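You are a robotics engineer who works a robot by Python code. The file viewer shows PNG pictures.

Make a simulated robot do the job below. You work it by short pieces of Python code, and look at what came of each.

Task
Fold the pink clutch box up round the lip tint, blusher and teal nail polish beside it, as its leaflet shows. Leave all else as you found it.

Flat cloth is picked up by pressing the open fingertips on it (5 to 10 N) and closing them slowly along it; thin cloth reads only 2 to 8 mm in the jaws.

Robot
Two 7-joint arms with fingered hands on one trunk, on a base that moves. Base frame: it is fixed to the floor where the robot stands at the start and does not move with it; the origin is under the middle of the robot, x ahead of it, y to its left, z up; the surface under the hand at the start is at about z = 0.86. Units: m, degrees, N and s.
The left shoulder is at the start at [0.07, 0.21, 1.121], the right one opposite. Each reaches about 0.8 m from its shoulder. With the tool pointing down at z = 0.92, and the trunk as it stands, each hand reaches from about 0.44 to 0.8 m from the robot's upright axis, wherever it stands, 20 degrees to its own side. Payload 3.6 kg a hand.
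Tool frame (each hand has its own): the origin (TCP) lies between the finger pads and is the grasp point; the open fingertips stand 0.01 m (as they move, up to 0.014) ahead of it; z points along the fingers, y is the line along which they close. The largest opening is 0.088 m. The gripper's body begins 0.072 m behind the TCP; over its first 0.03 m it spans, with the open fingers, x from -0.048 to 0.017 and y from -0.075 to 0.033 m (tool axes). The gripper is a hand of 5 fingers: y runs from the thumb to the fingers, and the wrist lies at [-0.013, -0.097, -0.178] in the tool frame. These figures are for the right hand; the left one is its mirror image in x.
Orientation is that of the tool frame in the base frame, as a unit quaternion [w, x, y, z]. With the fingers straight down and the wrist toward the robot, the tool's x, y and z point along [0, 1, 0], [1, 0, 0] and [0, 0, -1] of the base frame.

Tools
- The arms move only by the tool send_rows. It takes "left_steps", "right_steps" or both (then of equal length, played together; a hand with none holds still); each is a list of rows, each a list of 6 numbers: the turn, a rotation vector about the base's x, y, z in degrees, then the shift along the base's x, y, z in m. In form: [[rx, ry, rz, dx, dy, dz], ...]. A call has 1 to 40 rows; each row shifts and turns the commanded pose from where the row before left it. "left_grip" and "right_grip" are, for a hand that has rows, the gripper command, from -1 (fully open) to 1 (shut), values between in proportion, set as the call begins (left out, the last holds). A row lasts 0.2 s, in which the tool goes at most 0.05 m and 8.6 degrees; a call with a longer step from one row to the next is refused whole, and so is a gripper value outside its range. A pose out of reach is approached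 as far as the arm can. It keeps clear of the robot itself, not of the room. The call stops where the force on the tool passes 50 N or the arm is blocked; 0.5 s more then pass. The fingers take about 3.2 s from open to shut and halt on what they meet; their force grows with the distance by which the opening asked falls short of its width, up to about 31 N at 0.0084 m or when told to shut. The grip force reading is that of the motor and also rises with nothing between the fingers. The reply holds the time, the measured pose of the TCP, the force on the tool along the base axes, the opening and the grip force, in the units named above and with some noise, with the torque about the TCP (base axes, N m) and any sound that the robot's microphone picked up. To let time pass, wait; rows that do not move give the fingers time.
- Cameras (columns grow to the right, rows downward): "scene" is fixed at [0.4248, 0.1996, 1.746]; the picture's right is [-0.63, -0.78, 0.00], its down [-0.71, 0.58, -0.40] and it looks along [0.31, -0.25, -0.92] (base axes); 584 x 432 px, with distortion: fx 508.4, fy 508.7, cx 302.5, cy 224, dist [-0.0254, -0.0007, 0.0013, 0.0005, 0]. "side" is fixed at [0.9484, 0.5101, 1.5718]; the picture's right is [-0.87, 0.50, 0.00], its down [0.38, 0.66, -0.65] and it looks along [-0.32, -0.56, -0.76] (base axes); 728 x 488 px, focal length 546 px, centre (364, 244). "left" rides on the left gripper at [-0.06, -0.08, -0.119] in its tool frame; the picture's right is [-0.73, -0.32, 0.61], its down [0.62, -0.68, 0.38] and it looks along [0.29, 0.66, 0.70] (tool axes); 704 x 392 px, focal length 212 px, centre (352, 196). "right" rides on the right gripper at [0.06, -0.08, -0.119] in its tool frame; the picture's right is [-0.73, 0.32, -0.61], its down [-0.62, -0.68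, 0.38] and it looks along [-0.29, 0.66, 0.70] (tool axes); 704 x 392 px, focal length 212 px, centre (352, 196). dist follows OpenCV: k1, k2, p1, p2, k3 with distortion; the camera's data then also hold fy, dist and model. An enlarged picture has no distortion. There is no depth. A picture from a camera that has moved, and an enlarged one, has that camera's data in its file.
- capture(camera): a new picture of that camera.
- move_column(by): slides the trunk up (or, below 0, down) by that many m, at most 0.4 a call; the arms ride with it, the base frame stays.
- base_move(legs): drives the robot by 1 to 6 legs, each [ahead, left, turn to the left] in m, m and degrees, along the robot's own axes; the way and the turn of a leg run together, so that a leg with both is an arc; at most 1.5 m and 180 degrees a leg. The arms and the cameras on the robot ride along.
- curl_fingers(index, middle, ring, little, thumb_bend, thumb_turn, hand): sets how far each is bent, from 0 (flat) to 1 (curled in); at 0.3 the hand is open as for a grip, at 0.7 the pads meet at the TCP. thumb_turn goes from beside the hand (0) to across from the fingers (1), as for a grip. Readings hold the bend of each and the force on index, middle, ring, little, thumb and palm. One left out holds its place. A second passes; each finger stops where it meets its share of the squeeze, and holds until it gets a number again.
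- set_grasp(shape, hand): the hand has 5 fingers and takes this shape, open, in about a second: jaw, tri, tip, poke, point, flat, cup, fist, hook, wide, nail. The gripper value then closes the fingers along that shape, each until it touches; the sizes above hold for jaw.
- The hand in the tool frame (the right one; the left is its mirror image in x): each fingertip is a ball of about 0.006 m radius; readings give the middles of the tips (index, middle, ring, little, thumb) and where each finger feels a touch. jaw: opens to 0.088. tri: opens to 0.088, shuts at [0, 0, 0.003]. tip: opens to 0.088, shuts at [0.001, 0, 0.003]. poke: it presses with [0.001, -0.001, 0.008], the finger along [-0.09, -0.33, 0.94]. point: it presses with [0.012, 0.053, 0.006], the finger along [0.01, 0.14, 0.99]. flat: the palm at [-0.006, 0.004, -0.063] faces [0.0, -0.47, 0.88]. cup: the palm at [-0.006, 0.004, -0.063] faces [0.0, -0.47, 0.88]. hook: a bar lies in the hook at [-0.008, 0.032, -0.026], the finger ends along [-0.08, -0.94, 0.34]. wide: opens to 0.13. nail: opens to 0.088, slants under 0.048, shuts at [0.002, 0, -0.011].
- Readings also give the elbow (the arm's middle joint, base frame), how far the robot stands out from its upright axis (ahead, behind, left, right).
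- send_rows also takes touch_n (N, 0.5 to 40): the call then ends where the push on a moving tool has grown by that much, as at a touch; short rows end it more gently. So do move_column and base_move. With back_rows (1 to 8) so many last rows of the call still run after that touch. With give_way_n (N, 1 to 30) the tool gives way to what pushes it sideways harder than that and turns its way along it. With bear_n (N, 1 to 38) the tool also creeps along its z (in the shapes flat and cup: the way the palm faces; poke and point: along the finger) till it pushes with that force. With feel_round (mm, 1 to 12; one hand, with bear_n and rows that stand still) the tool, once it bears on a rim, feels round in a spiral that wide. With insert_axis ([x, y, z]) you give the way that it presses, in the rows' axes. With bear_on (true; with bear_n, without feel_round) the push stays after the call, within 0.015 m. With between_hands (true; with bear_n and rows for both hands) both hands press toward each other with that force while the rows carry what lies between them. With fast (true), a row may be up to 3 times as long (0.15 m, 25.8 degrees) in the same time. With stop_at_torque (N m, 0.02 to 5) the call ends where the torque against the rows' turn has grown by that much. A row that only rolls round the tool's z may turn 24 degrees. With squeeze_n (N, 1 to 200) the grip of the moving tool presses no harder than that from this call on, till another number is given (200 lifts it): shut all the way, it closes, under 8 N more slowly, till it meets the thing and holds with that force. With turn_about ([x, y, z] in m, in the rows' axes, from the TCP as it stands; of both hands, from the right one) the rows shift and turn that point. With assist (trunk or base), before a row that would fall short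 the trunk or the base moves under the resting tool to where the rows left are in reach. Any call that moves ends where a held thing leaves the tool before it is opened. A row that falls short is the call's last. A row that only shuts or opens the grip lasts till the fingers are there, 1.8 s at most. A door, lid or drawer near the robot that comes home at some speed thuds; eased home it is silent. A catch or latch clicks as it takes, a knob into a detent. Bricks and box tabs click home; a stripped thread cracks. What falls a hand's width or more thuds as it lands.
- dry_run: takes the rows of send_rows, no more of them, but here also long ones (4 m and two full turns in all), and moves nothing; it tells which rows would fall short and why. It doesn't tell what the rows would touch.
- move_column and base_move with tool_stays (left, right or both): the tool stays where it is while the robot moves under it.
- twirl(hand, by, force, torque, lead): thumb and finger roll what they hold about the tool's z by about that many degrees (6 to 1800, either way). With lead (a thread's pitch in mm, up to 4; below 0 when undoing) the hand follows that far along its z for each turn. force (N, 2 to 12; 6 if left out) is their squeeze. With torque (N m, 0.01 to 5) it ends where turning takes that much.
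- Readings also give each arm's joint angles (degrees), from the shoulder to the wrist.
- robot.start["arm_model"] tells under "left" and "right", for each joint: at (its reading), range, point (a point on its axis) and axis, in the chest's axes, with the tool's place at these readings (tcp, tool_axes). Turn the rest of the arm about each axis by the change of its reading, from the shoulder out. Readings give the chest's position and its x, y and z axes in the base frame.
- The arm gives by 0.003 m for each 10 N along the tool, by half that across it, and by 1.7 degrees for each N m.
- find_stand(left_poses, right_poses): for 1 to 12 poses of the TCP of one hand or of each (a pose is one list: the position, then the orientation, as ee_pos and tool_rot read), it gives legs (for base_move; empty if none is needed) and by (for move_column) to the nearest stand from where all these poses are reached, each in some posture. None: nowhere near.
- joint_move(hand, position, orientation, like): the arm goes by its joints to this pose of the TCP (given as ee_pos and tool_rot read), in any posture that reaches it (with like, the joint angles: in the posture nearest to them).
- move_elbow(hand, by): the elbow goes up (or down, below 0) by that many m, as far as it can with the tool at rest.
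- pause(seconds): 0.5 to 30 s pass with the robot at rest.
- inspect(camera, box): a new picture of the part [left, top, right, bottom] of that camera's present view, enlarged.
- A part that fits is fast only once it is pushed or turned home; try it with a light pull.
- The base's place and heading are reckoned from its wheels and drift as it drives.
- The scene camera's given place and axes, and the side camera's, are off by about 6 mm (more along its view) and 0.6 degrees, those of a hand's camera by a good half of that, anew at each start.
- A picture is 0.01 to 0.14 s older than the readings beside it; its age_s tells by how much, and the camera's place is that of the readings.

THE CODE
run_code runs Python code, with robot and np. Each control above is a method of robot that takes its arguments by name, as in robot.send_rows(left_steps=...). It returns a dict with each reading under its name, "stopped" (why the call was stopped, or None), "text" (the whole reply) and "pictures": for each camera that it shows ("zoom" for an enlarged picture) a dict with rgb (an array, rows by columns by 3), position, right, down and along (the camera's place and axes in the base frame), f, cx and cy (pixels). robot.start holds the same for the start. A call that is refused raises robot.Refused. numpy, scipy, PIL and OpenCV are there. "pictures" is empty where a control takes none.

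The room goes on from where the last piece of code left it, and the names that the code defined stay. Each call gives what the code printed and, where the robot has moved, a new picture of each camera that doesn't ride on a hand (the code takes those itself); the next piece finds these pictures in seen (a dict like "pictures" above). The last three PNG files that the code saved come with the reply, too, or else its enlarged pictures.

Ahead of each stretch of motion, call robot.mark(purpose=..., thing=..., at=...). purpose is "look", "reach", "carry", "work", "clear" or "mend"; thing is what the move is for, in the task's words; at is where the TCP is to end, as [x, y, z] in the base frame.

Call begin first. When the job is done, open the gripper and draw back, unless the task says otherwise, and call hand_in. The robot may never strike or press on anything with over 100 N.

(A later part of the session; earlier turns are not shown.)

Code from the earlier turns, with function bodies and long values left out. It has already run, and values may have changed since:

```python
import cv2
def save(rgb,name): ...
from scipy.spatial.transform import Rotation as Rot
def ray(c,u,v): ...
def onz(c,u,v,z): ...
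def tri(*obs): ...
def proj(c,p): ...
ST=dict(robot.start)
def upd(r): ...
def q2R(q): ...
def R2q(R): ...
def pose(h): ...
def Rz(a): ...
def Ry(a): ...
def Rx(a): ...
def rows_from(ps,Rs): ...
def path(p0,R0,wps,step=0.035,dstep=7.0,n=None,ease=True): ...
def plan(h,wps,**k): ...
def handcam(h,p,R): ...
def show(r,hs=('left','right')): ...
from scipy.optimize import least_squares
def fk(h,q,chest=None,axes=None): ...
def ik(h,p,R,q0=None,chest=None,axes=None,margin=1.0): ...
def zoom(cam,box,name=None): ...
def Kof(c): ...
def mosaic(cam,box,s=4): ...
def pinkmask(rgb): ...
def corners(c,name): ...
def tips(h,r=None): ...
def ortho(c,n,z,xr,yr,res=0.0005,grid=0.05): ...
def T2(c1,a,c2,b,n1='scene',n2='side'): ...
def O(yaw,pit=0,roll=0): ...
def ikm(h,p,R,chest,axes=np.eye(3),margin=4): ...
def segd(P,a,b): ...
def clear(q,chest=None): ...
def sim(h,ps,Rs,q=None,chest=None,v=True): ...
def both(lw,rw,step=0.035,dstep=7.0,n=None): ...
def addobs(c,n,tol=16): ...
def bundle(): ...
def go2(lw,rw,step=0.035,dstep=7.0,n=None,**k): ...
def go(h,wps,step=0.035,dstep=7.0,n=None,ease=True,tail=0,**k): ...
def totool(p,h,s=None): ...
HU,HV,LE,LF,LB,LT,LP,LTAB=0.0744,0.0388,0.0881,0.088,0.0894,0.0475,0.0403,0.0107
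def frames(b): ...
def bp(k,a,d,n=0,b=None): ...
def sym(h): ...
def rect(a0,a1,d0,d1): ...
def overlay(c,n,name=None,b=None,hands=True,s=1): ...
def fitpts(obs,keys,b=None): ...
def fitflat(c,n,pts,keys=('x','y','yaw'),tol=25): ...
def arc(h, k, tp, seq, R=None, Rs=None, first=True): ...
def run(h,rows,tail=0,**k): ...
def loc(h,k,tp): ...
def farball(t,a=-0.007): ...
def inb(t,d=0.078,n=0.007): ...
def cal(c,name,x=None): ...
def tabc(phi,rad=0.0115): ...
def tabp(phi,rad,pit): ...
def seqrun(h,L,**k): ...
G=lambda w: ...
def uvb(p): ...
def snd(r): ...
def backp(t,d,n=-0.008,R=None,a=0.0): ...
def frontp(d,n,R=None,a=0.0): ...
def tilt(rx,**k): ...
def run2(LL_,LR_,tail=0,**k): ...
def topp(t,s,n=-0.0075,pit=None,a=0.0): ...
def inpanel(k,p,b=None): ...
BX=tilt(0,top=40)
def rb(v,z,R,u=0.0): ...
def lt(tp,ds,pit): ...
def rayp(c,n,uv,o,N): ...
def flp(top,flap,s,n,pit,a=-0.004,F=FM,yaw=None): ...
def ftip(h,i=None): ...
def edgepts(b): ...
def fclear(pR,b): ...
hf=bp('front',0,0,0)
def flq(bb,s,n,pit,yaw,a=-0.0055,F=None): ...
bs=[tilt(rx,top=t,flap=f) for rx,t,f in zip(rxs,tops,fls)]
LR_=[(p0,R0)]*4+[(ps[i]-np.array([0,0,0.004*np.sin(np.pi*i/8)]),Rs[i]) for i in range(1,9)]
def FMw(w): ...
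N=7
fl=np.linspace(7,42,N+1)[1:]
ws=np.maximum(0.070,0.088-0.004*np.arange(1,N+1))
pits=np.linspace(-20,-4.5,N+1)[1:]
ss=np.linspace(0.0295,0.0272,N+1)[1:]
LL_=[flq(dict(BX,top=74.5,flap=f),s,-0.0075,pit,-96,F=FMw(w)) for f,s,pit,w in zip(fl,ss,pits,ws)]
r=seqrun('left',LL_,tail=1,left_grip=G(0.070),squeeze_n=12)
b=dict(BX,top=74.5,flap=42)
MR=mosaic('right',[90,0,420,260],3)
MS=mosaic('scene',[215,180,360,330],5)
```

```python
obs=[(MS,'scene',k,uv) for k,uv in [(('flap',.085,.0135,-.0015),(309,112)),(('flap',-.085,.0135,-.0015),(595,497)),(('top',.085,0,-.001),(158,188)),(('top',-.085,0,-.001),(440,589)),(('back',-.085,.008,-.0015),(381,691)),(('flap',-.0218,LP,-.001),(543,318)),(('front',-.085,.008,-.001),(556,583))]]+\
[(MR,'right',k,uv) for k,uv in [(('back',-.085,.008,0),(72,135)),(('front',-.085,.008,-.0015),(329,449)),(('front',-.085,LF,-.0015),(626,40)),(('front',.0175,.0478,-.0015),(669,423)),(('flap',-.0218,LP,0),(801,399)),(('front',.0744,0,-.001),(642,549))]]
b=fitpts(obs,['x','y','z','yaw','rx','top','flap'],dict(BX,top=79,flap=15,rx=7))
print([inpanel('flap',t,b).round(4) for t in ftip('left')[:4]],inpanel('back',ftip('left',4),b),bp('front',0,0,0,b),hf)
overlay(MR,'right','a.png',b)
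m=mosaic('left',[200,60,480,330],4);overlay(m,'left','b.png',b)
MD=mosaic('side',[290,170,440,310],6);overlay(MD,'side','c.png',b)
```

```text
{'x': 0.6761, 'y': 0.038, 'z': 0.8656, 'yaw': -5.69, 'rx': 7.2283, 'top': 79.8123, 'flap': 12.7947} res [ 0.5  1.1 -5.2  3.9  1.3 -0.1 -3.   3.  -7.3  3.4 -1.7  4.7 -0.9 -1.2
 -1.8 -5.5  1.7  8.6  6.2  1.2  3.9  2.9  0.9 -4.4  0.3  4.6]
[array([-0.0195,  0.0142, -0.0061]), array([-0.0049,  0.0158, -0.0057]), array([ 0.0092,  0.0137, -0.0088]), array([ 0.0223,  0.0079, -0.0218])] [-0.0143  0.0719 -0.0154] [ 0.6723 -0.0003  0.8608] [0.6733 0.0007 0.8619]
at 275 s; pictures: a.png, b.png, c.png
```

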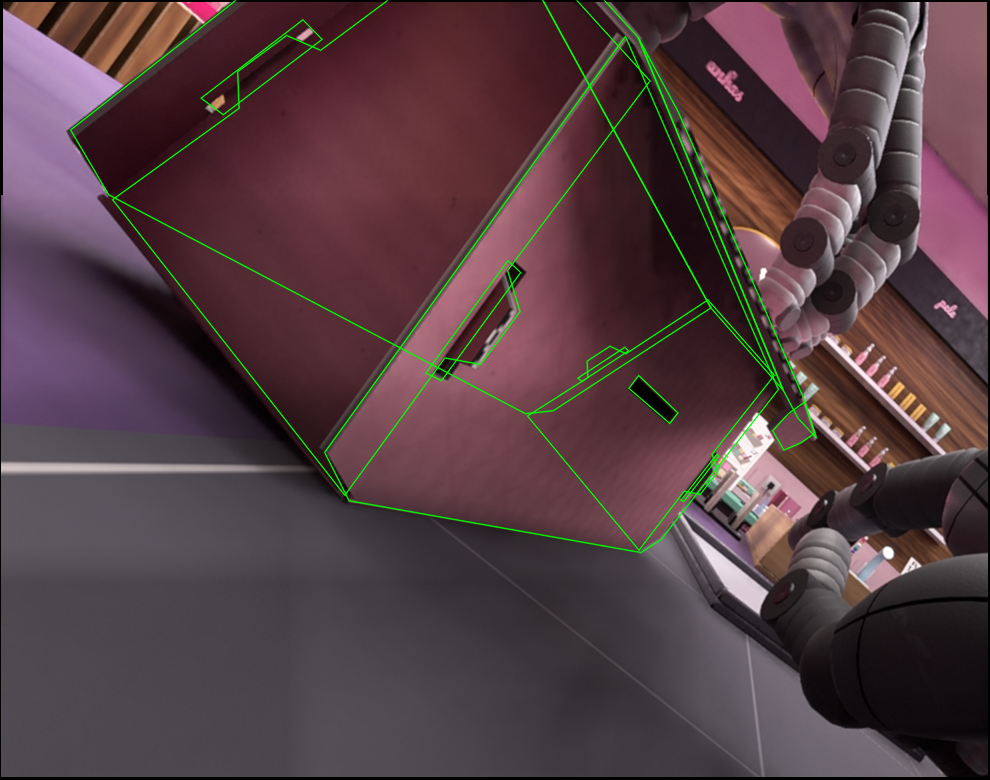

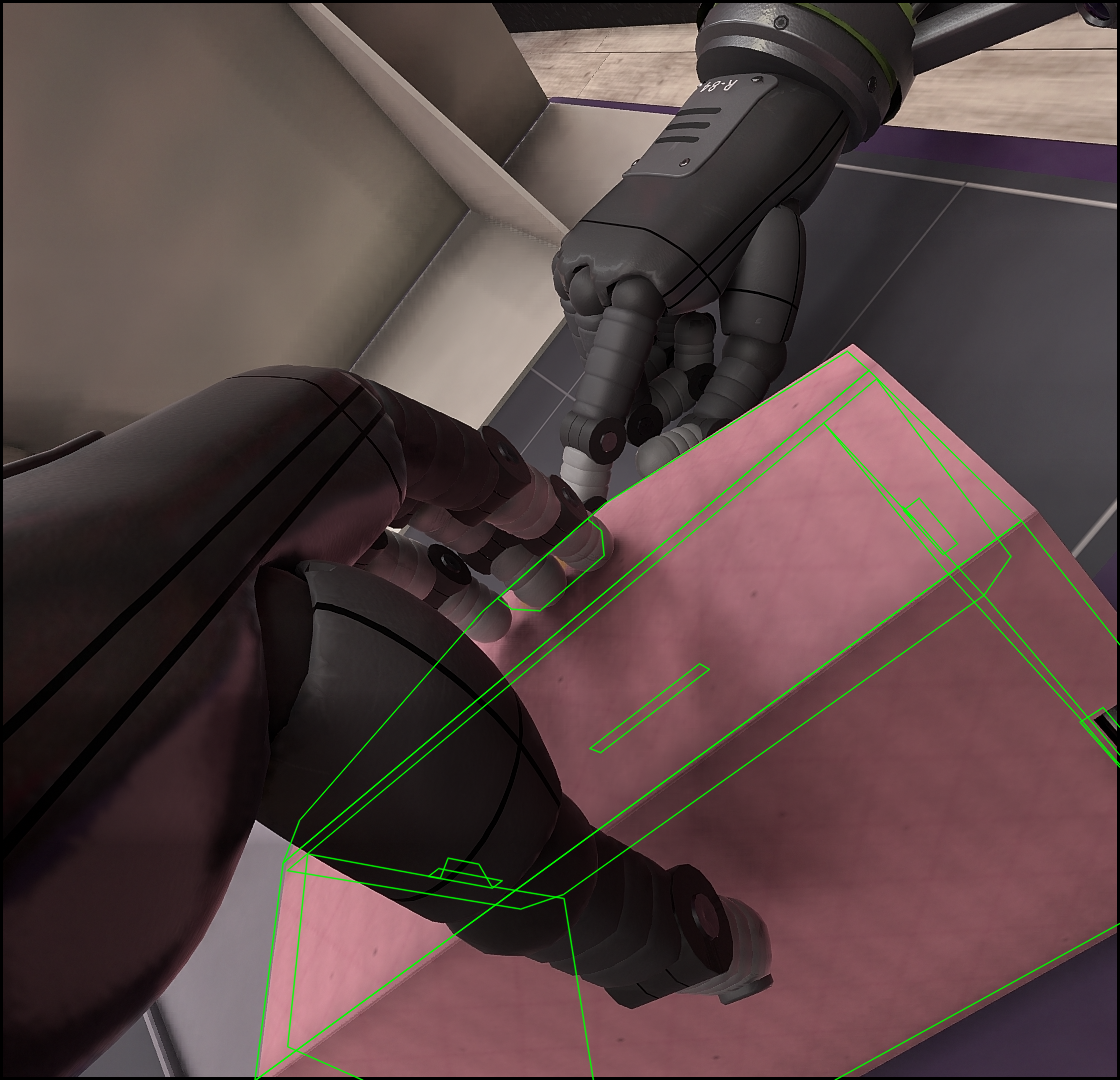

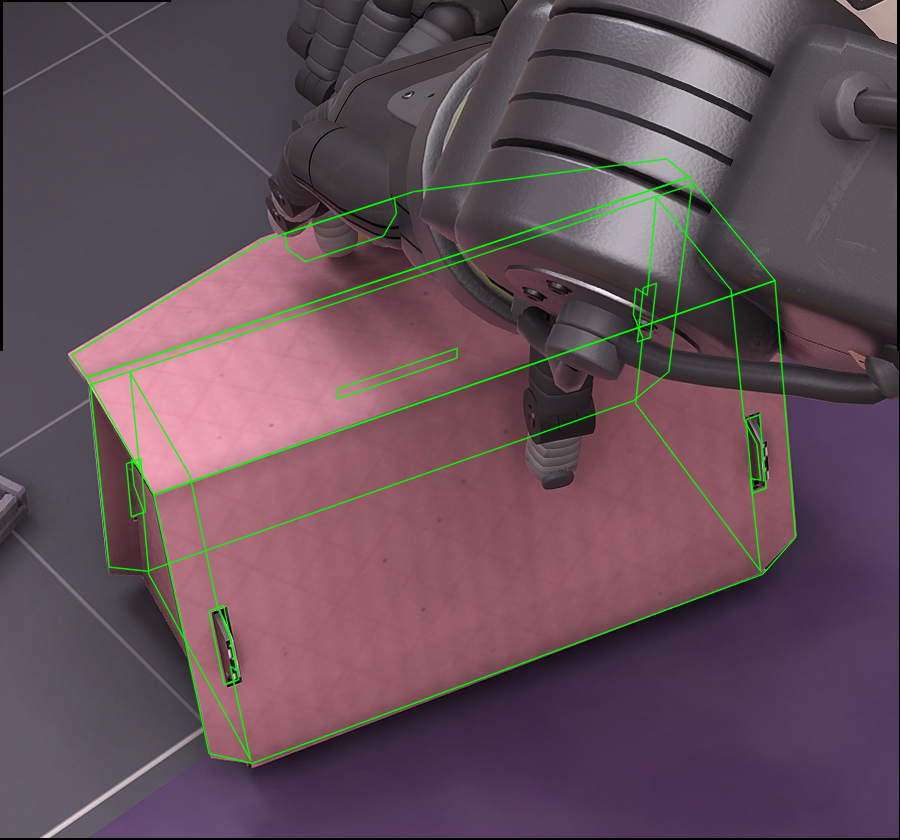

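```python
BX.update(b);hf=bp('front',0,0,0)
F=np.array(ST['left_fingertips'][1])
K=np.array([(6.2,13,.0158,-4.5),(4.3,15,.0158,-4),(2.2,19,.0157,-3),(0.6,25,.0155,-2.2),(0,33,.0152,-1.5),(0,41,.0152,-0.8),(0,46,.0165,0),(0,48,.0188,0.7),(0,50,.0212,1.4),(0,51,.023,1.8),(0,51.5,.0238,2)])
LL_=[flq(tilt(rx,flap=f),s,-0.0057,pit,-96,a=-0.0049,F=F) for rx,f,s,pit in K]
print(np.array([e[0] for e in LL_]))
robot.mark(purpose='mend',thing='pink clutch box flap',at=[float(x) for x in LL_[-1][0]])
r=seqrun('left',LL_,tail=2);print(r['left_fingertips'],snd(r))
b=tilt(0,flap=50)
MR=mosaic('right',[90,0,420,260],3);overlay(MR,'right','a.png',b)
MS=mosaic('scene',[215,180,360,330],5);overlay(MS,'scene','b.png',b)
```

```text
[[0.6614 0.0318 0.9509]
 [0.6617 0.0347 0.9511]
 [0.662  0.038  0.951 ]
 [0.6623 0.0407 0.95  ]
 [0.6624 0.0421 0.9485]
 [0.6625 0.0427 0.9468]
 [0.6625 0.0423 0.9452]
 [0.6623 0.041  0.9434]
 [0.6622 0.0398 0.9415]
 [0.6621 0.0389 0.9401]
 [0.6621 0.0385 0.9395]]
t 278.3 stopped None
left pos [0.6618, 0.0405, 0.9384] rot [-0.015, 0.999, -0.053, 0.003] F [-0.2, -1.3, 3.3] w 0.0691 gf 0.1 ff [1.1, 2.2, 0.1, 0.0, 0.1, 0.1]
   j [79.7, -0.8, -93.5, 60.3, 105.8, -53.6, -43.0] elbow [0.523, 0.3729, 1.1659]
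   touch [[-0.0052, 0.037, 0.0062], [0.0088, 0.0374, 0.0067], None, None, None] meanF R [-0.22, -0.22, -0.04] L [0.03, -2.14, 4.37]
[[-0.0044, 0.0397, 0.0032], [0.0096, 0.04, 0.0028], [0.0234, 0.0421, 0.0008], [0.0365, 0.0422, -0.0134], [-0.0008, -0.0412, 0.0032]] []
at 278 s; pictures: scene, side, a.png, b.png
```

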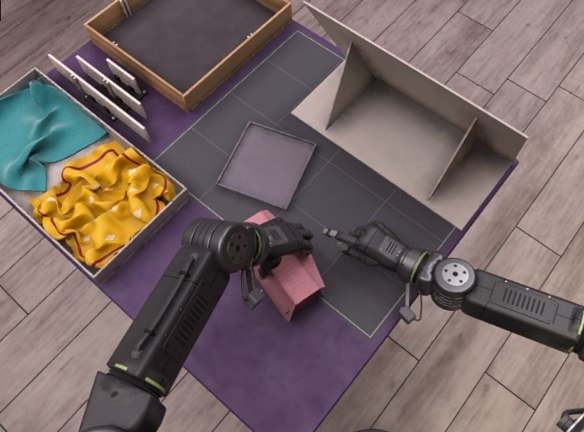

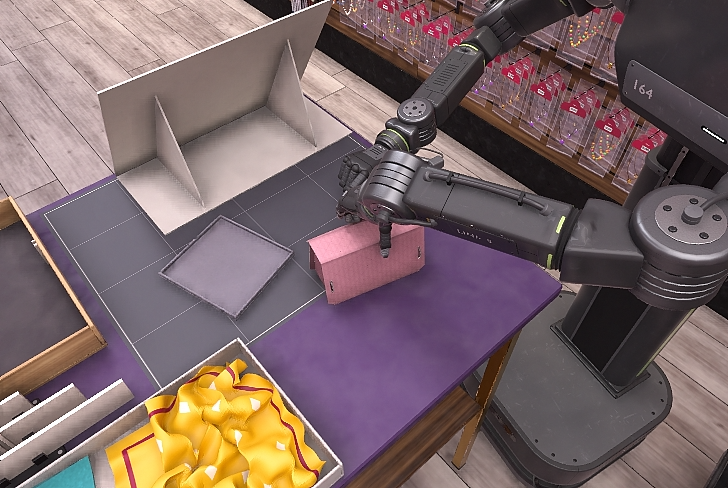

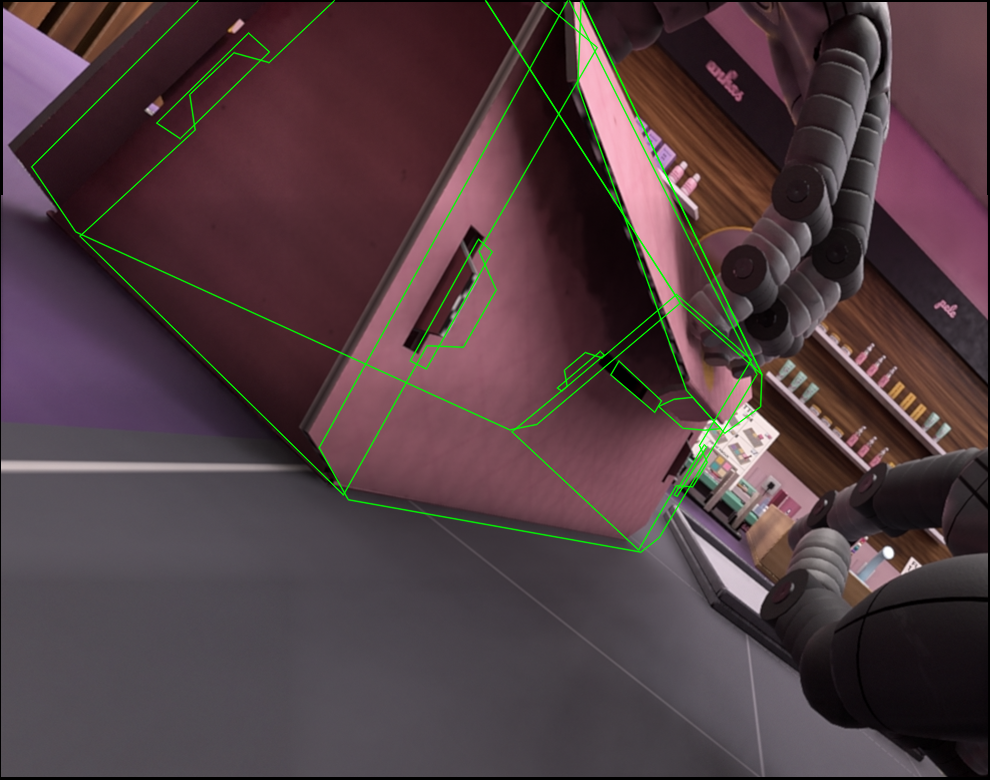

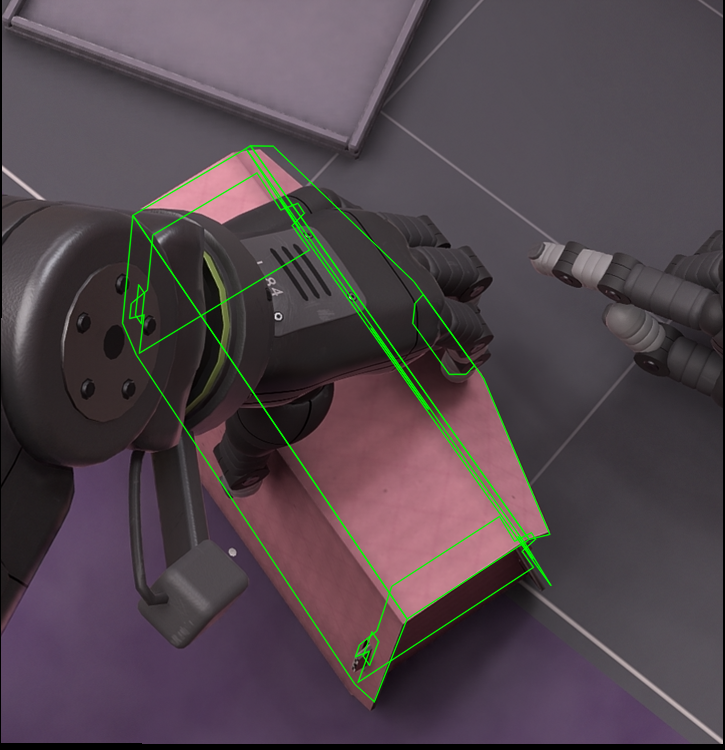

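```python
obs=[(MS,'scene',k,uv) for k,uv in [(('flap',.085,.0135,-.0015),(259,150)),(('flap',-.085,.0135,-.0015),(549,533)),(('top',-.085,0,-.001),(399,622)),(('back',-.085,.008,-.0015),(371,707)),(('flap',.085,0,-.001),(236,152)),(('front',-.085,.008,-.001),(545,590))]]+\
[(MR,'right',k,uv) for k,uv in [(('back',-.085,.008,0),(15,150)),(('front',-.085,.008,-.0015),(308,432)),(('flap',-.085,.0135,0),(568,80)),(('front',.0744,0,-.001),(631,541)),(('front',-.0175,.052,-.0015),(612,350))]]
b=fitpts(obs,['x','y','z','yaw','top','flap'],tilt(0,flap=45))
print([inpanel('flap',t,b).round(4) for t in ftip('left')[:4]],inpanel('back',ftip('left',4),b))
def bright(im,g=0.5): return (255*(im/255.)**g).astype(np.uint8)
z=mosaic('right',[275,75,365,165],6);z2=dict(z,rgb=bright(z['rgb']));save(cv2.resize(z2['rgb'],None,fx=2,fy=2,interpolation=cv2.INTER_CUBIC),'a.png');overlay(z2,'right','b.png',b,s=2)
```

```text
{'x': 0.6762, 'y': 0.0432, 'z': 0.8612, 'yaw': -4.7724, 'top': 82.1993, 'flap': 38.9865} res [ 4.2 -0.4 -2.6  1.4 -0.2  3.2 -7.5  4.1  0.5  2.5 -0.7 -2.1 -2.4 -1.9
  6.3  4.1 -0.2 -1.1  1.8  1.3 -0.   1. ]
[array([-0.0194,  0.0227, -0.0026]), array([-0.0054,  0.0229, -0.0034]), array([ 0.0083,  0.0234, -0.0065]), array([ 0.0214,  0.0146, -0.0177])] [-0.014   0.0743 -0.012 ]
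at 278 s; pictures: a.png, b.png
```

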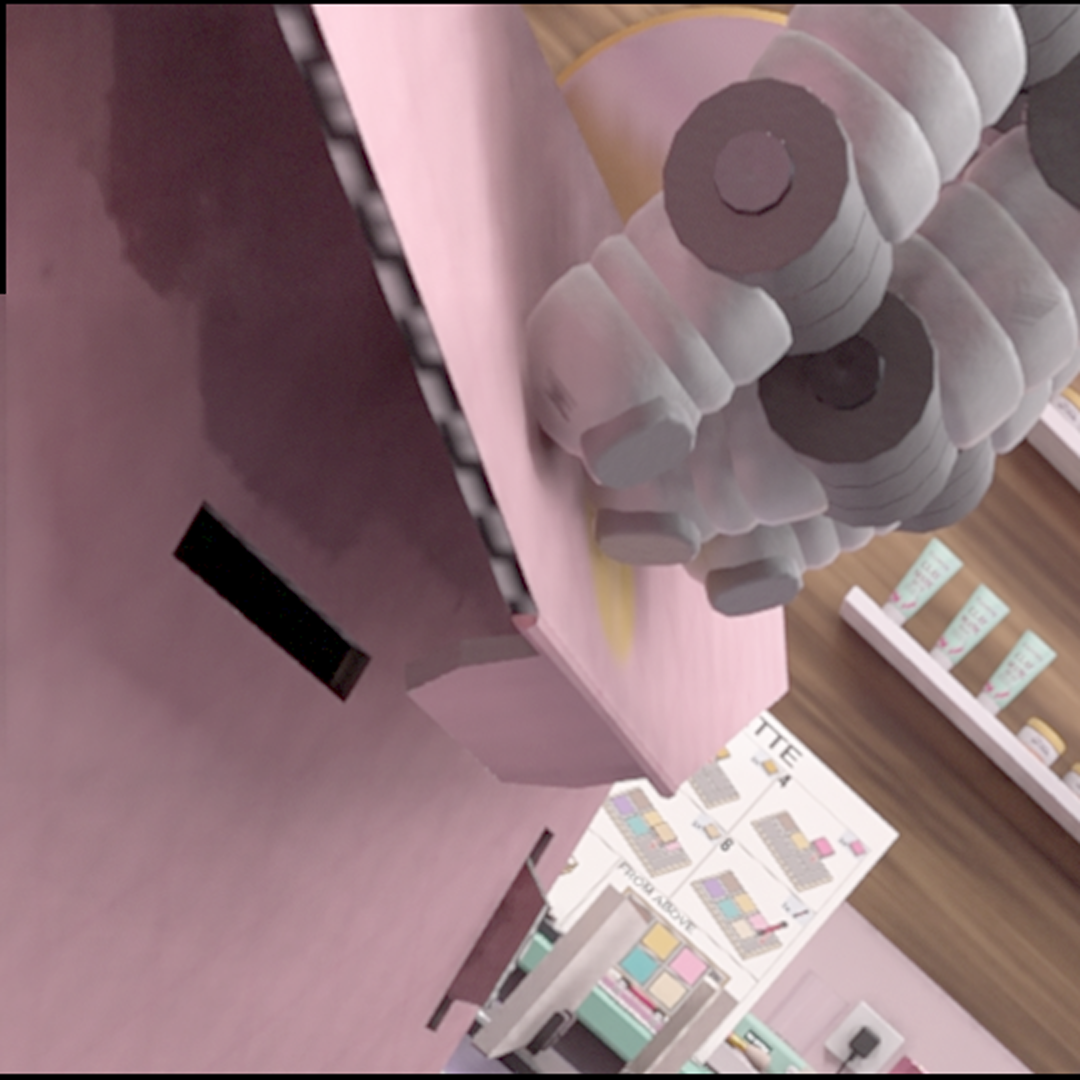

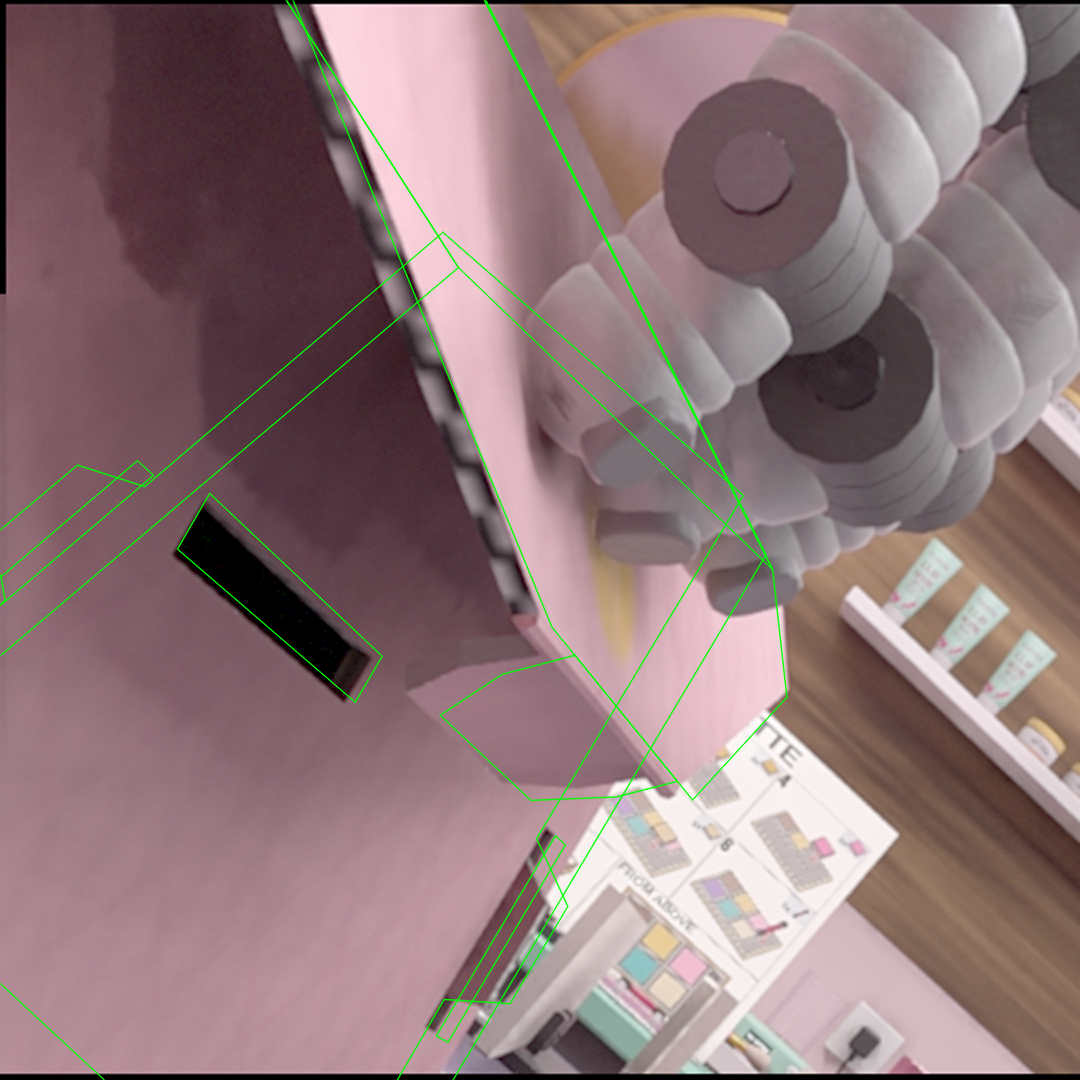

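```python
zo=[(z,'right',k,(uv[0]/2,uv[1]/2)) for k,uv in [(('front',-.0175,.052,-.001),(204,502)),(('front',-.0175,.0478,-.001),(174,553)),(('front',.0175,.052,-.001),(370,657)),(('front',.0175,.0478,-.001),(344,702)),(('flap',-.0218,LP,0),(521,622)),(('flap',.0218,LP,0),(672,792)),(('tab',-.0115,LTAB,-.0008),(408,691)),(('tab',.0115,LTAB,-.0008),(497,780)),(('tab',-.0115,LTAB,.0008),(409,665)),(('flap',.085,.0135,-.001),(788,688))]]
b=fitpts(obs+zo,['x','y','z','yaw','top','flap','tab'],b);BX.update(b)
print([inpanel('flap',t,b).round(4) for t in ftip('left')[:4]],inpanel('back',ftip('left',4),b))
p0,R0=pose('left');th=np.array([-0.0008,-0.038,0.0035])
R1=O(-96,5.5);p1=p0+R0.apply(th)-R1.apply(th)-0.0015*frames(BX)['base'][2]
robot.mark(purpose='work',thing='pink clutch box flap',at=[float(x) for x in p1])
r=go('left',[(p1,R1)],n=4,tail=2,left_grip=G(0.062));print(r['left_fingertips'],snd(r),r.get('left_touch'),r.get('left_mean force'))
def lookz():
    global z
    z=mosaic('right',[275,75,365,165],6);save(cv2.resize(bright(z['rgb']),None,fx=2,fy=2,interpolation=cv2.INTER_CUBIC),'b.png')
MR=mosaic('right',[70,0,400,260],3);overlay(MR,'right','a.png',b);lookz()
```

```text
{'x': 0.6764, 'y': 0.0441, 'z': 0.8607, 'yaw': -4.4795, 'top': 81.1416, 'flap': 42.4325, 'tab': 92.3426} res [-0.1  1.4 -5.   1.9 -1.3  4.3 -8.4  5.3 -3.   3.3 -2.3 -1.8 -6.1 -1.2
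  4.4  5.3 -3.1 -2.2 -0.9  0.3 -3.   1.1  2.9 -0.6  1.9  1.7  5.2  1.8
  4.8  2.2  0.9 -0.7 -2.5  0.2  0.7 -0.2  2.6 -1.3 -0.2  1.  -1.8 -0.6]
[array([-0.0198,  0.0234, -0.0038]), array([-0.0058,  0.0236, -0.0046]), array([ 0.008 ,  0.024 , -0.0078]), array([ 0.021 ,  0.0148, -0.0187])] [-0.0139  0.0749 -0.0114]
t 279.5 stopped None
left pos [0.6623, 0.0388, 0.9365] rot [-0.05, 0.997, -0.051, -0.001] F [1.3, -1.0, 5.8] w 0.0658 gf 4.8 ff [3.7, 0.2, 0.4, 0.0, 2.3, 0.0]
   j [80.7, -3.8, -94.9, 57.1, 105.0, -56.4, -41.5] elbow [0.5186, 0.3598, 1.1695]
[[-0.0058, 0.036, 0.0031], [0.009, 0.0371, 0.0029], [0.023, 0.0345, 0.0], [0.0344, 0.0298, -0.0092], [0.0002, -0.0378, 0.0041]] [] [[-0.0045, 0.0325, 0.0043], None, [0.0227, 0.0297, 0.0035], None, [0.0001, -0.033, 0.0041]] [0.35, -0.86, 4.52]
at 280 s; pictures: scene, side, a.png, b.png
```

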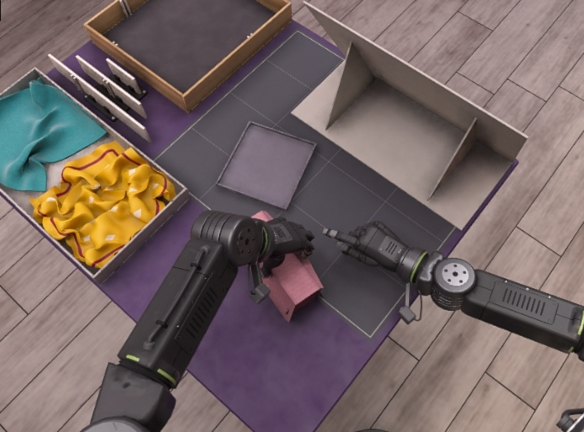

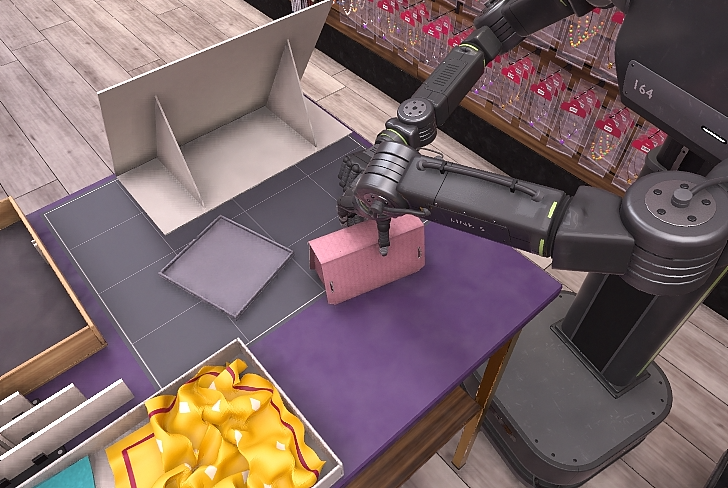

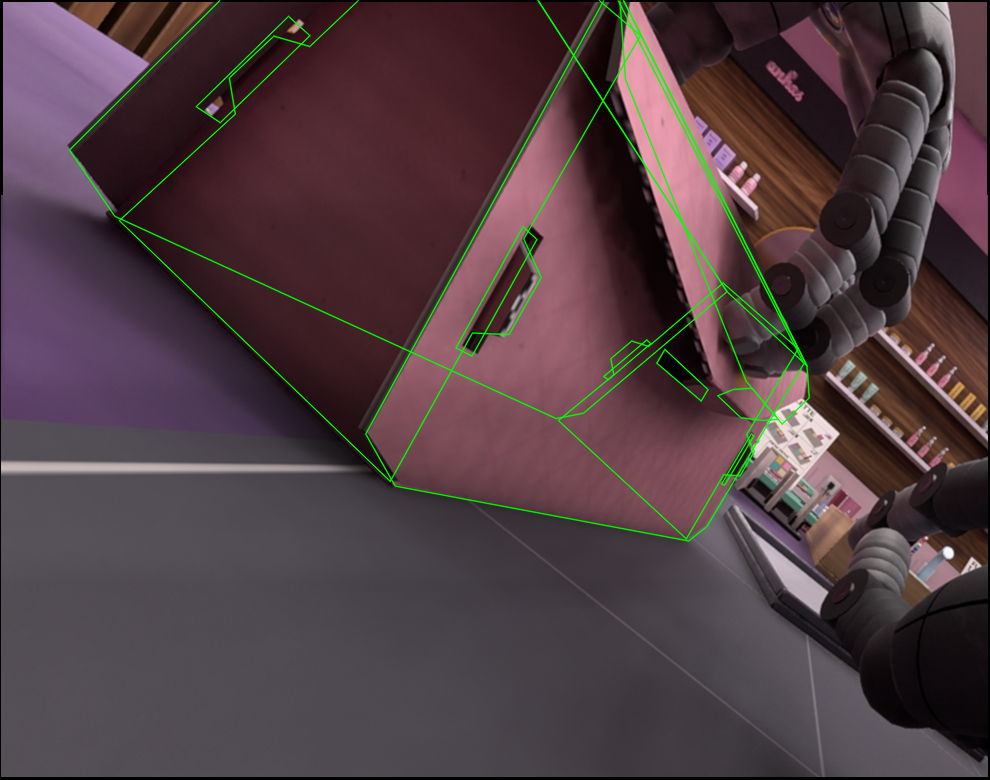

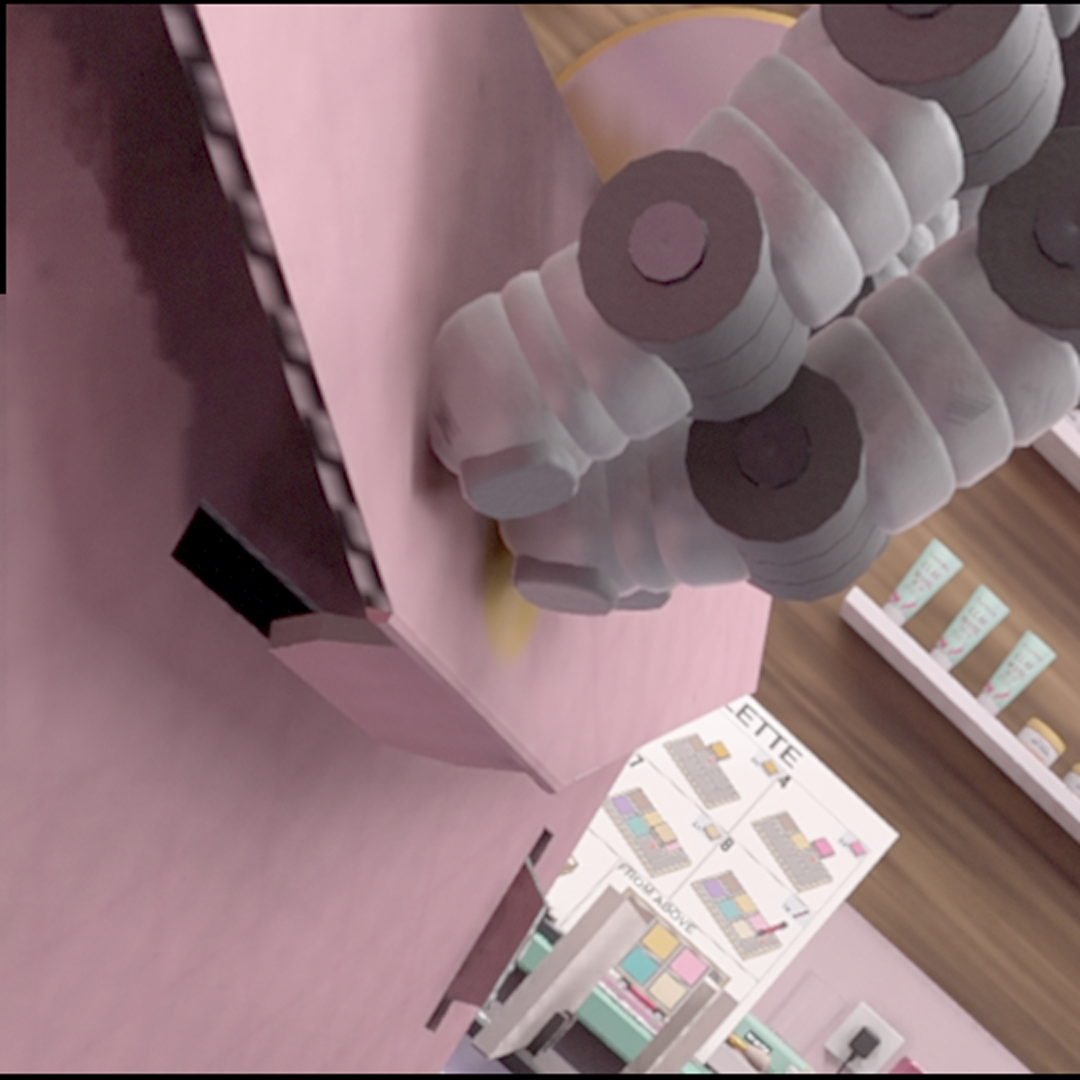

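```python
def onu(uv,u,c=None,s=2):
    o,A,_,_=frames(BX)['base'];return inpanel('front',rayp(z if c is None else c,'right',(uv[0]/s,uv[1]/s),o+u*A,A))[1:]*1000
print('slot',onu((202,502),-.0175),onu((172,554),-.0175),onu((370,657),.0175),onu((344,702),.0175))
print('prev tip',onu((408,691),-.0115),onu((409,665),-.0115),onu((497,780),.0115),'end',onu((521,622),-.0218),onu((672,792),.0218))
print('now tip',onu((270,648),-.0115),onu((272,623),-.0115),onu((380,740),.0115),'end',onu((376,614),-.0218),onu((556,787),.0218))
def sym(uv1,uv2):
    s=least_squares(lambda w:onu(uv1,-w[0])-onu(uv2,w[0]),[0.015]);w=s.x[0];return round(w,4),onu(uv1,-w).round(1),onu(uv2,w).round(1)
for a,c in(((202,502),(370,657)),((172,554),(344,702)),((408,691),(497,780)),((521,622),(672,792)),((270,648),(380,740)),((376,614),(556,787))): print(sym(a,c))
print([inpanel('front',t).round(4) for t in ftip('left')[:4]],inpanel('back',ftip('left',4)),inpanel('front',bp('flap',0,0,0)))
```

```text
slot [51.7963 -0.4832] [47.8681 -0.488 ] [51.9509 -0.0223] [47.8414 -0.0484]
prev tip [ 48.7149 -16.5555] [ 50.2461 -15.6925] [ 48.4037 -16.3814] end [ 55.2168 -25.057 ] [ 55.5908 -25.4517]
now tip [46.3663 -6.6265] [47.8841 -5.8566] [46.3713 -6.7615] end [ 50.9466 -16.5769] [ 51.1406 -17.0083]
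(np.float64(0.017), array([51.8, -0.2]), array([51.9, -0.2]))
(np.float64(0.0171), array([47.9, -0.3]), array([47.8, -0.2]))
(np.float64(0.0114), array([ 48.7, -16.5]), array([ 48.4, -16.4]))
(np.float64(0.0221), array([ 55.2, -25.2]), array([ 55.6, -25.3]))
(np.float64(0.0116), array([46.4, -6.7]), array([46.4, -6.7]))
(np.float64(0.0223), array([ 50.9, -16.8]), array([ 51.2, -16.8]))
[array([-0.0203,  0.0676, -0.0152]), array([-0.0056,  0.0673, -0.0167]), array([ 0.0085,  0.0706, -0.0153]), array([ 0.0201,  0.0806, -0.0136])] [-0.0125  0.0756 -0.0065] [-0.      0.0879 -0.0016]
at 280 s; pictures: none, as the robot has not moved
```

```python
p0,R0=pose('left');th=np.array(ST['left_fingertips'][4]);U,V,Wz=frames(BX)['base'][1:]
def piv(deg,dz=0):
    p0,R0=pose('left');th=np.array(ST['left_fingertips'][4]);R1=Rot.from_rotvec(U*np.radians(deg))*R0;return p0+R0.apply(th)-R1.apply(th)+[0,0,dz],R1
e=piv(-3.6,0.0005);print(e[0]+e[1].apply(ST['left_fingertips'][0])-ftip('left',0))
robot.mark(purpose='work',thing='pink clutch box tongue',at=[float(x) for x in e[0]])
r=go('left',[e],n=3,tail=2);print(r['left_fingertips'],snd(r),r.get('left_touch'),r.get('left_mean force'))
MR=mosaic('right',[70,0,400,260],3);overlay(MR,'right','a.png',BX);lookz()
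print([inpanel('front',t).round(4) for t in ftip('left')[:4]],inpanel('back',ftip('left',4)))
```

```text
[-0.     -0.0003  0.0051]
t 281.1 stopped None
left pos [0.6616, 0.0383, 0.9382] rot [-0.021, 0.998, -0.051, -0.002] F [0.7, 0.0, 0.4] w 0.0614 gf 3.1 ff [2.4, 0.6, 0.4, 0.0, 3.2, 0.0]
   j [79.5, -1.7, -93.3, 59.1, 105.5, -54.6, -42.8] elbow [0.5221, 0.3677, 1.1655]
[[-0.0054, 0.0349, 0.0034], [0.0096, 0.0363, 0.0032], [0.0235, 0.0335, 0.0002], [0.0354, 0.0285, -0.0086], [0.0002, -0.0378, 0.0041]] [] [[-0.0046, 0.032, 0.0057], [0.0101, 0.0321, 0.0057], None, None, [-0.0001, -0.0338, 0.0031]] [-0.07, 0.09, 0.62]
[array([-0.0206,  0.071 , -0.0157]), array([-0.0056,  0.0708, -0.0174]), array([ 0.0084,  0.0742, -0.0156]), array([ 0.0204,  0.0837, -0.013 ])] [-0.0132  0.0752 -0.0057]
at 281 s; pictures: scene, side, a.png, b.png
```

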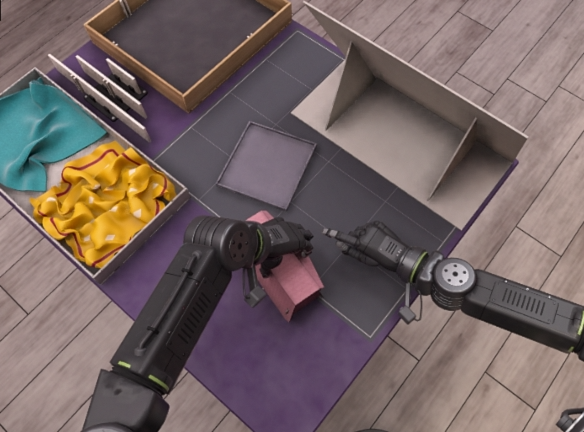

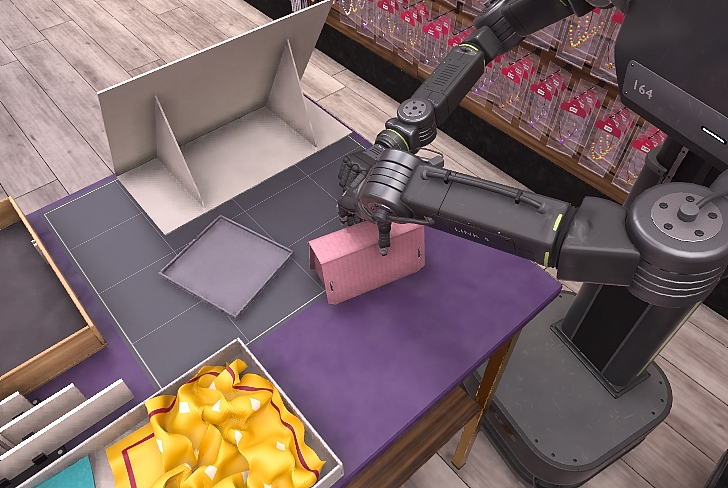

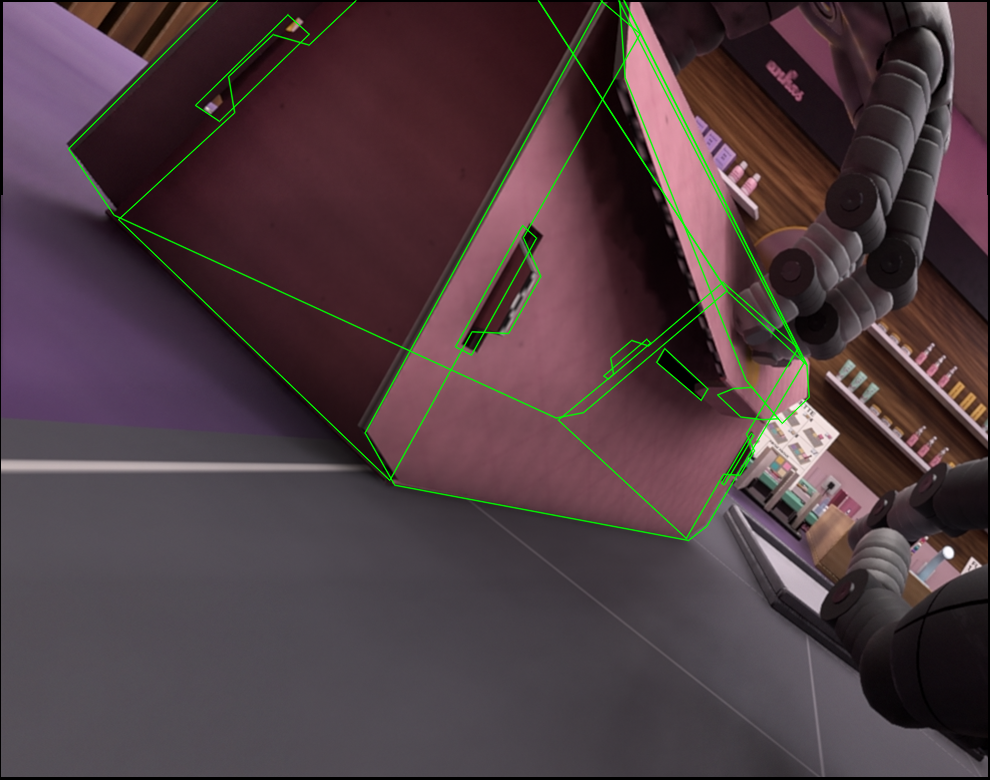

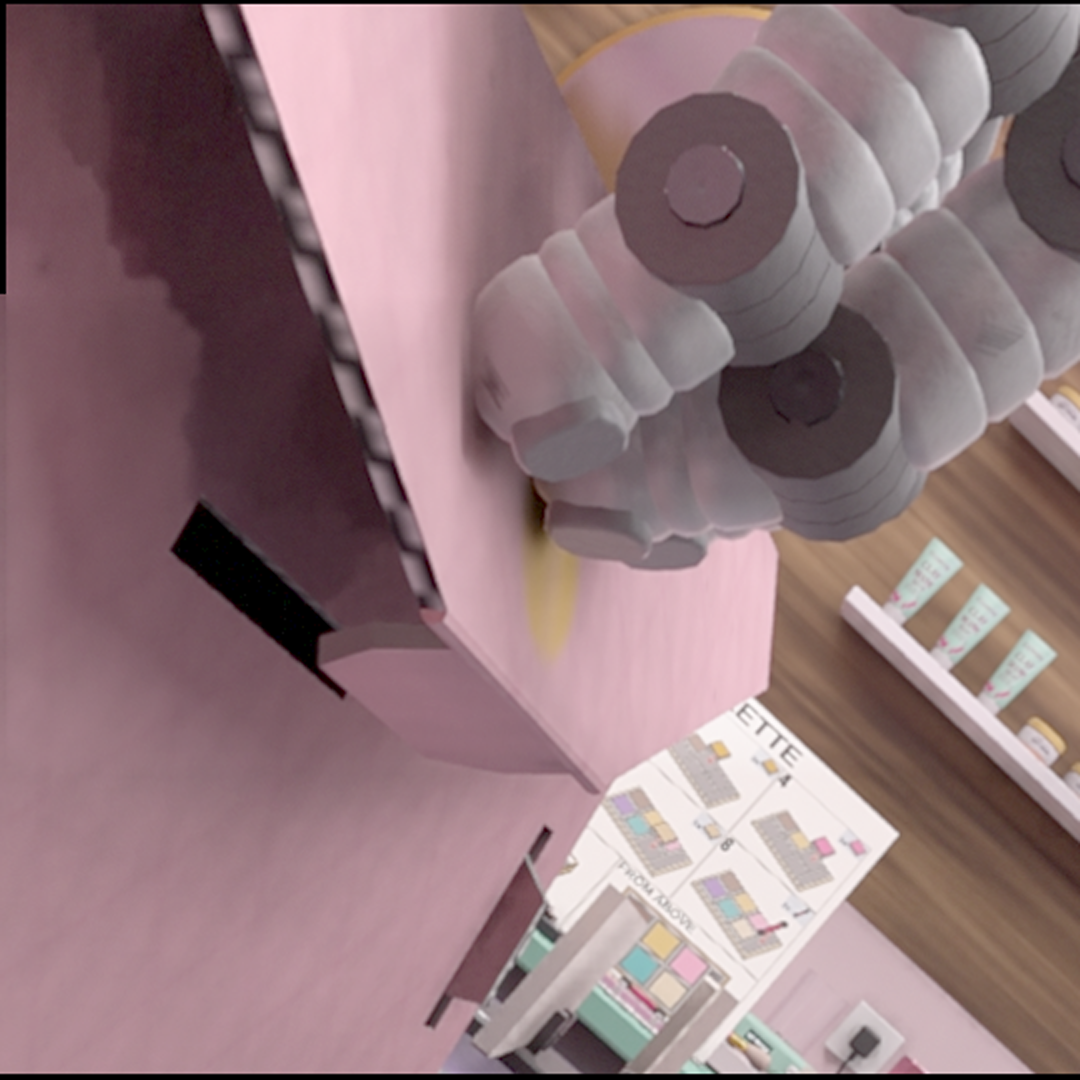

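```python
def drawtips(name='c.png'):
    im=cv2.resize(bright(z['rgb']),None,fx=2,fy=2,interpolation=cv2.INTER_CUBIC);cc=cal(z,'right')
    for t in ftip('left')[:3]:
        uv=proj(cc,t)[0]*2;rad=0.006*cc['f']*2/((t-cc['position'])@cc['along']);cv2.circle(im,(int(uv[0]),int(uv[1])),int(rad),(0,255,0),1);cv2.circle(im,(int(uv[0]),int(uv[1])),2,(0,255,0),-1)
    save(im,name)
drawtips()
print(sym((201,499),(368,654)),sym((171,550),(342,698)),sym((319,664),(422,756)),sym((430,616),(600,790)))
```

```text
(np.float64(0.0169), array([51.8, -0.2]), array([51.8, -0.2])) (np.float64(0.017), array([47.9, -0.1]), array([47.8, -0.1])) (np.float64(0.0116), array([ 47. , -10.4]), array([ 46.8, -10.4])) (np.float64(0.0224), array([ 52.4, -20.1]), array([ 52.6, -20.2]))
at 281 s; pictures: c.png
```

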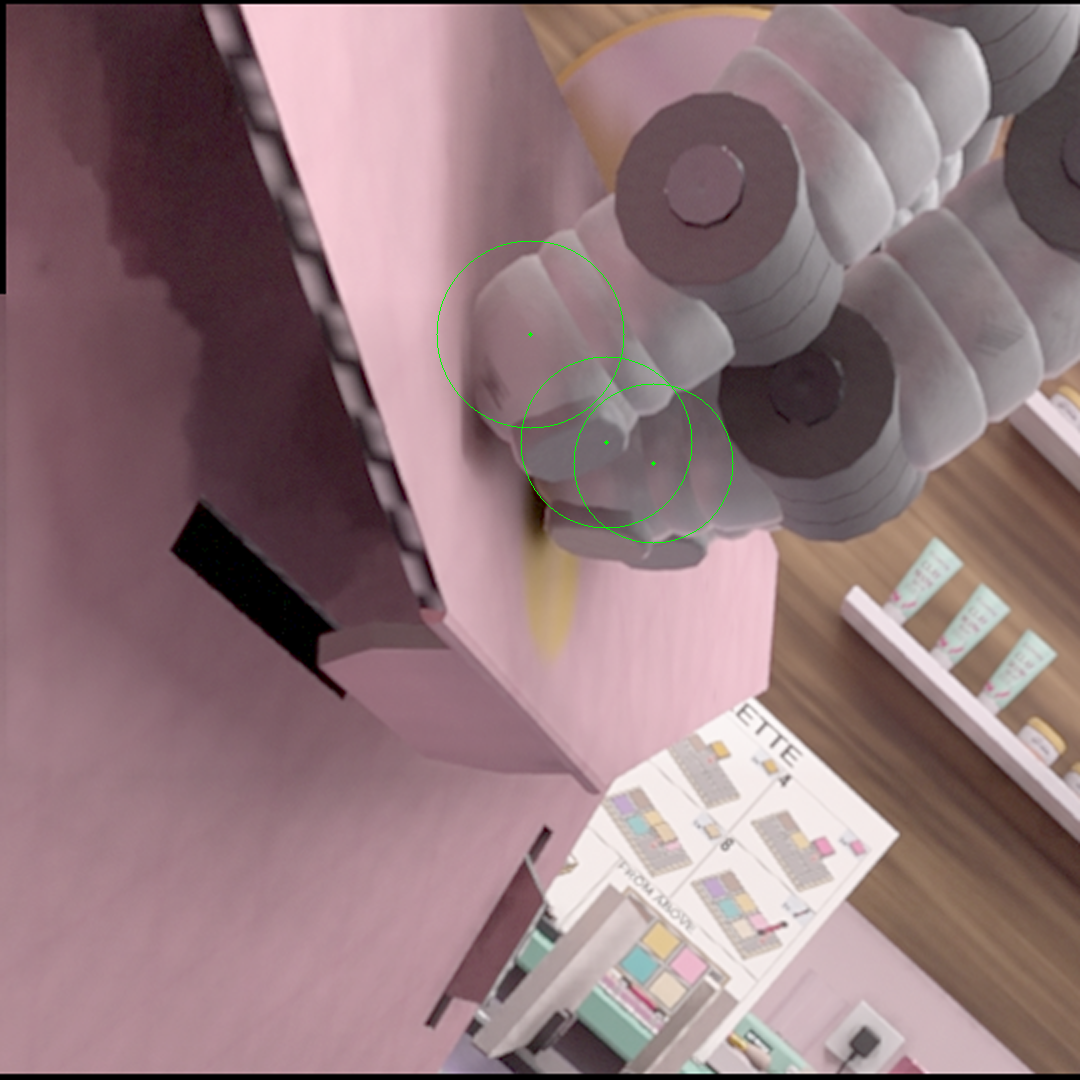

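```python
R1=O(-95.5,7.5);FI=np.array([-0.0055,0.0403,0.0032])
p1=bp('base',-0.0165,-0.0488,0.0497)-R1.apply(FI)
print(p1,pose('left')[0],inpanel('back',p1+R1.apply([0,-0.0428,0.0033])))
robot.mark(purpose='work',thing='pink clutch box tongue',at=[float(x) for x in p1])
r=go('left',[(p1,R1)],n=7,tail=2,left_grip=G(0.072));print(r['left_fingertips'],snd(r),r.get('left_touch'),r.get('left_mean force'))
MR=mosaic('right',[70,0,400,260],3);overlay(MR,'right','a.png',BX);lookz()
print([inpanel('front',t).round(4) for t in ftip('left')[:4]],inpanel('back',ftip('left',4)))
```

```text
[0.6654 0.0355 0.9188] [0.6616 0.0383 0.9382] [-0.0095  0.0604 -0.0056]
t 283.6 stopped None
left pos [0.6658, 0.0372, 0.9209] rot [-0.064, 0.997, -0.049, 0.007] F [0.4, 2.4, 6.5] w 0.0701 gf 0.0 ff [1.1, 0.0, 2.0, 0.1, 6.1, 0.0]
   j [79.2, -6.0, -95.5, 53.4, 103.4, -56.4, -42.4] elbow [0.5158, 0.3476, 1.1599]
[[-0.0039, 0.0408, 0.0028], [0.0092, 0.0415, 0.0046], [0.0233, 0.0392, 0.0005], [0.0353, 0.0332, -0.0101], [-0.0003, -0.0433, 0.0026]] [] [[-0.0052, 0.0361, 0.0025], None, [0.0234, 0.0352, 0.0022], None, [-0.0012, -0.0365, -0.0241]] [-0.33, 1.45, 5.33]
[array([-0.0147,  0.0498, -0.0181]), array([-0.0016,  0.0479, -0.0185]), array([ 0.0125,  0.0525, -0.0178]), array([ 0.0245,  0.0645, -0.0156])] [-0.0095  0.0627 -0.0081]
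at 284 s; pictures: scene, side, a.png, b.png
```

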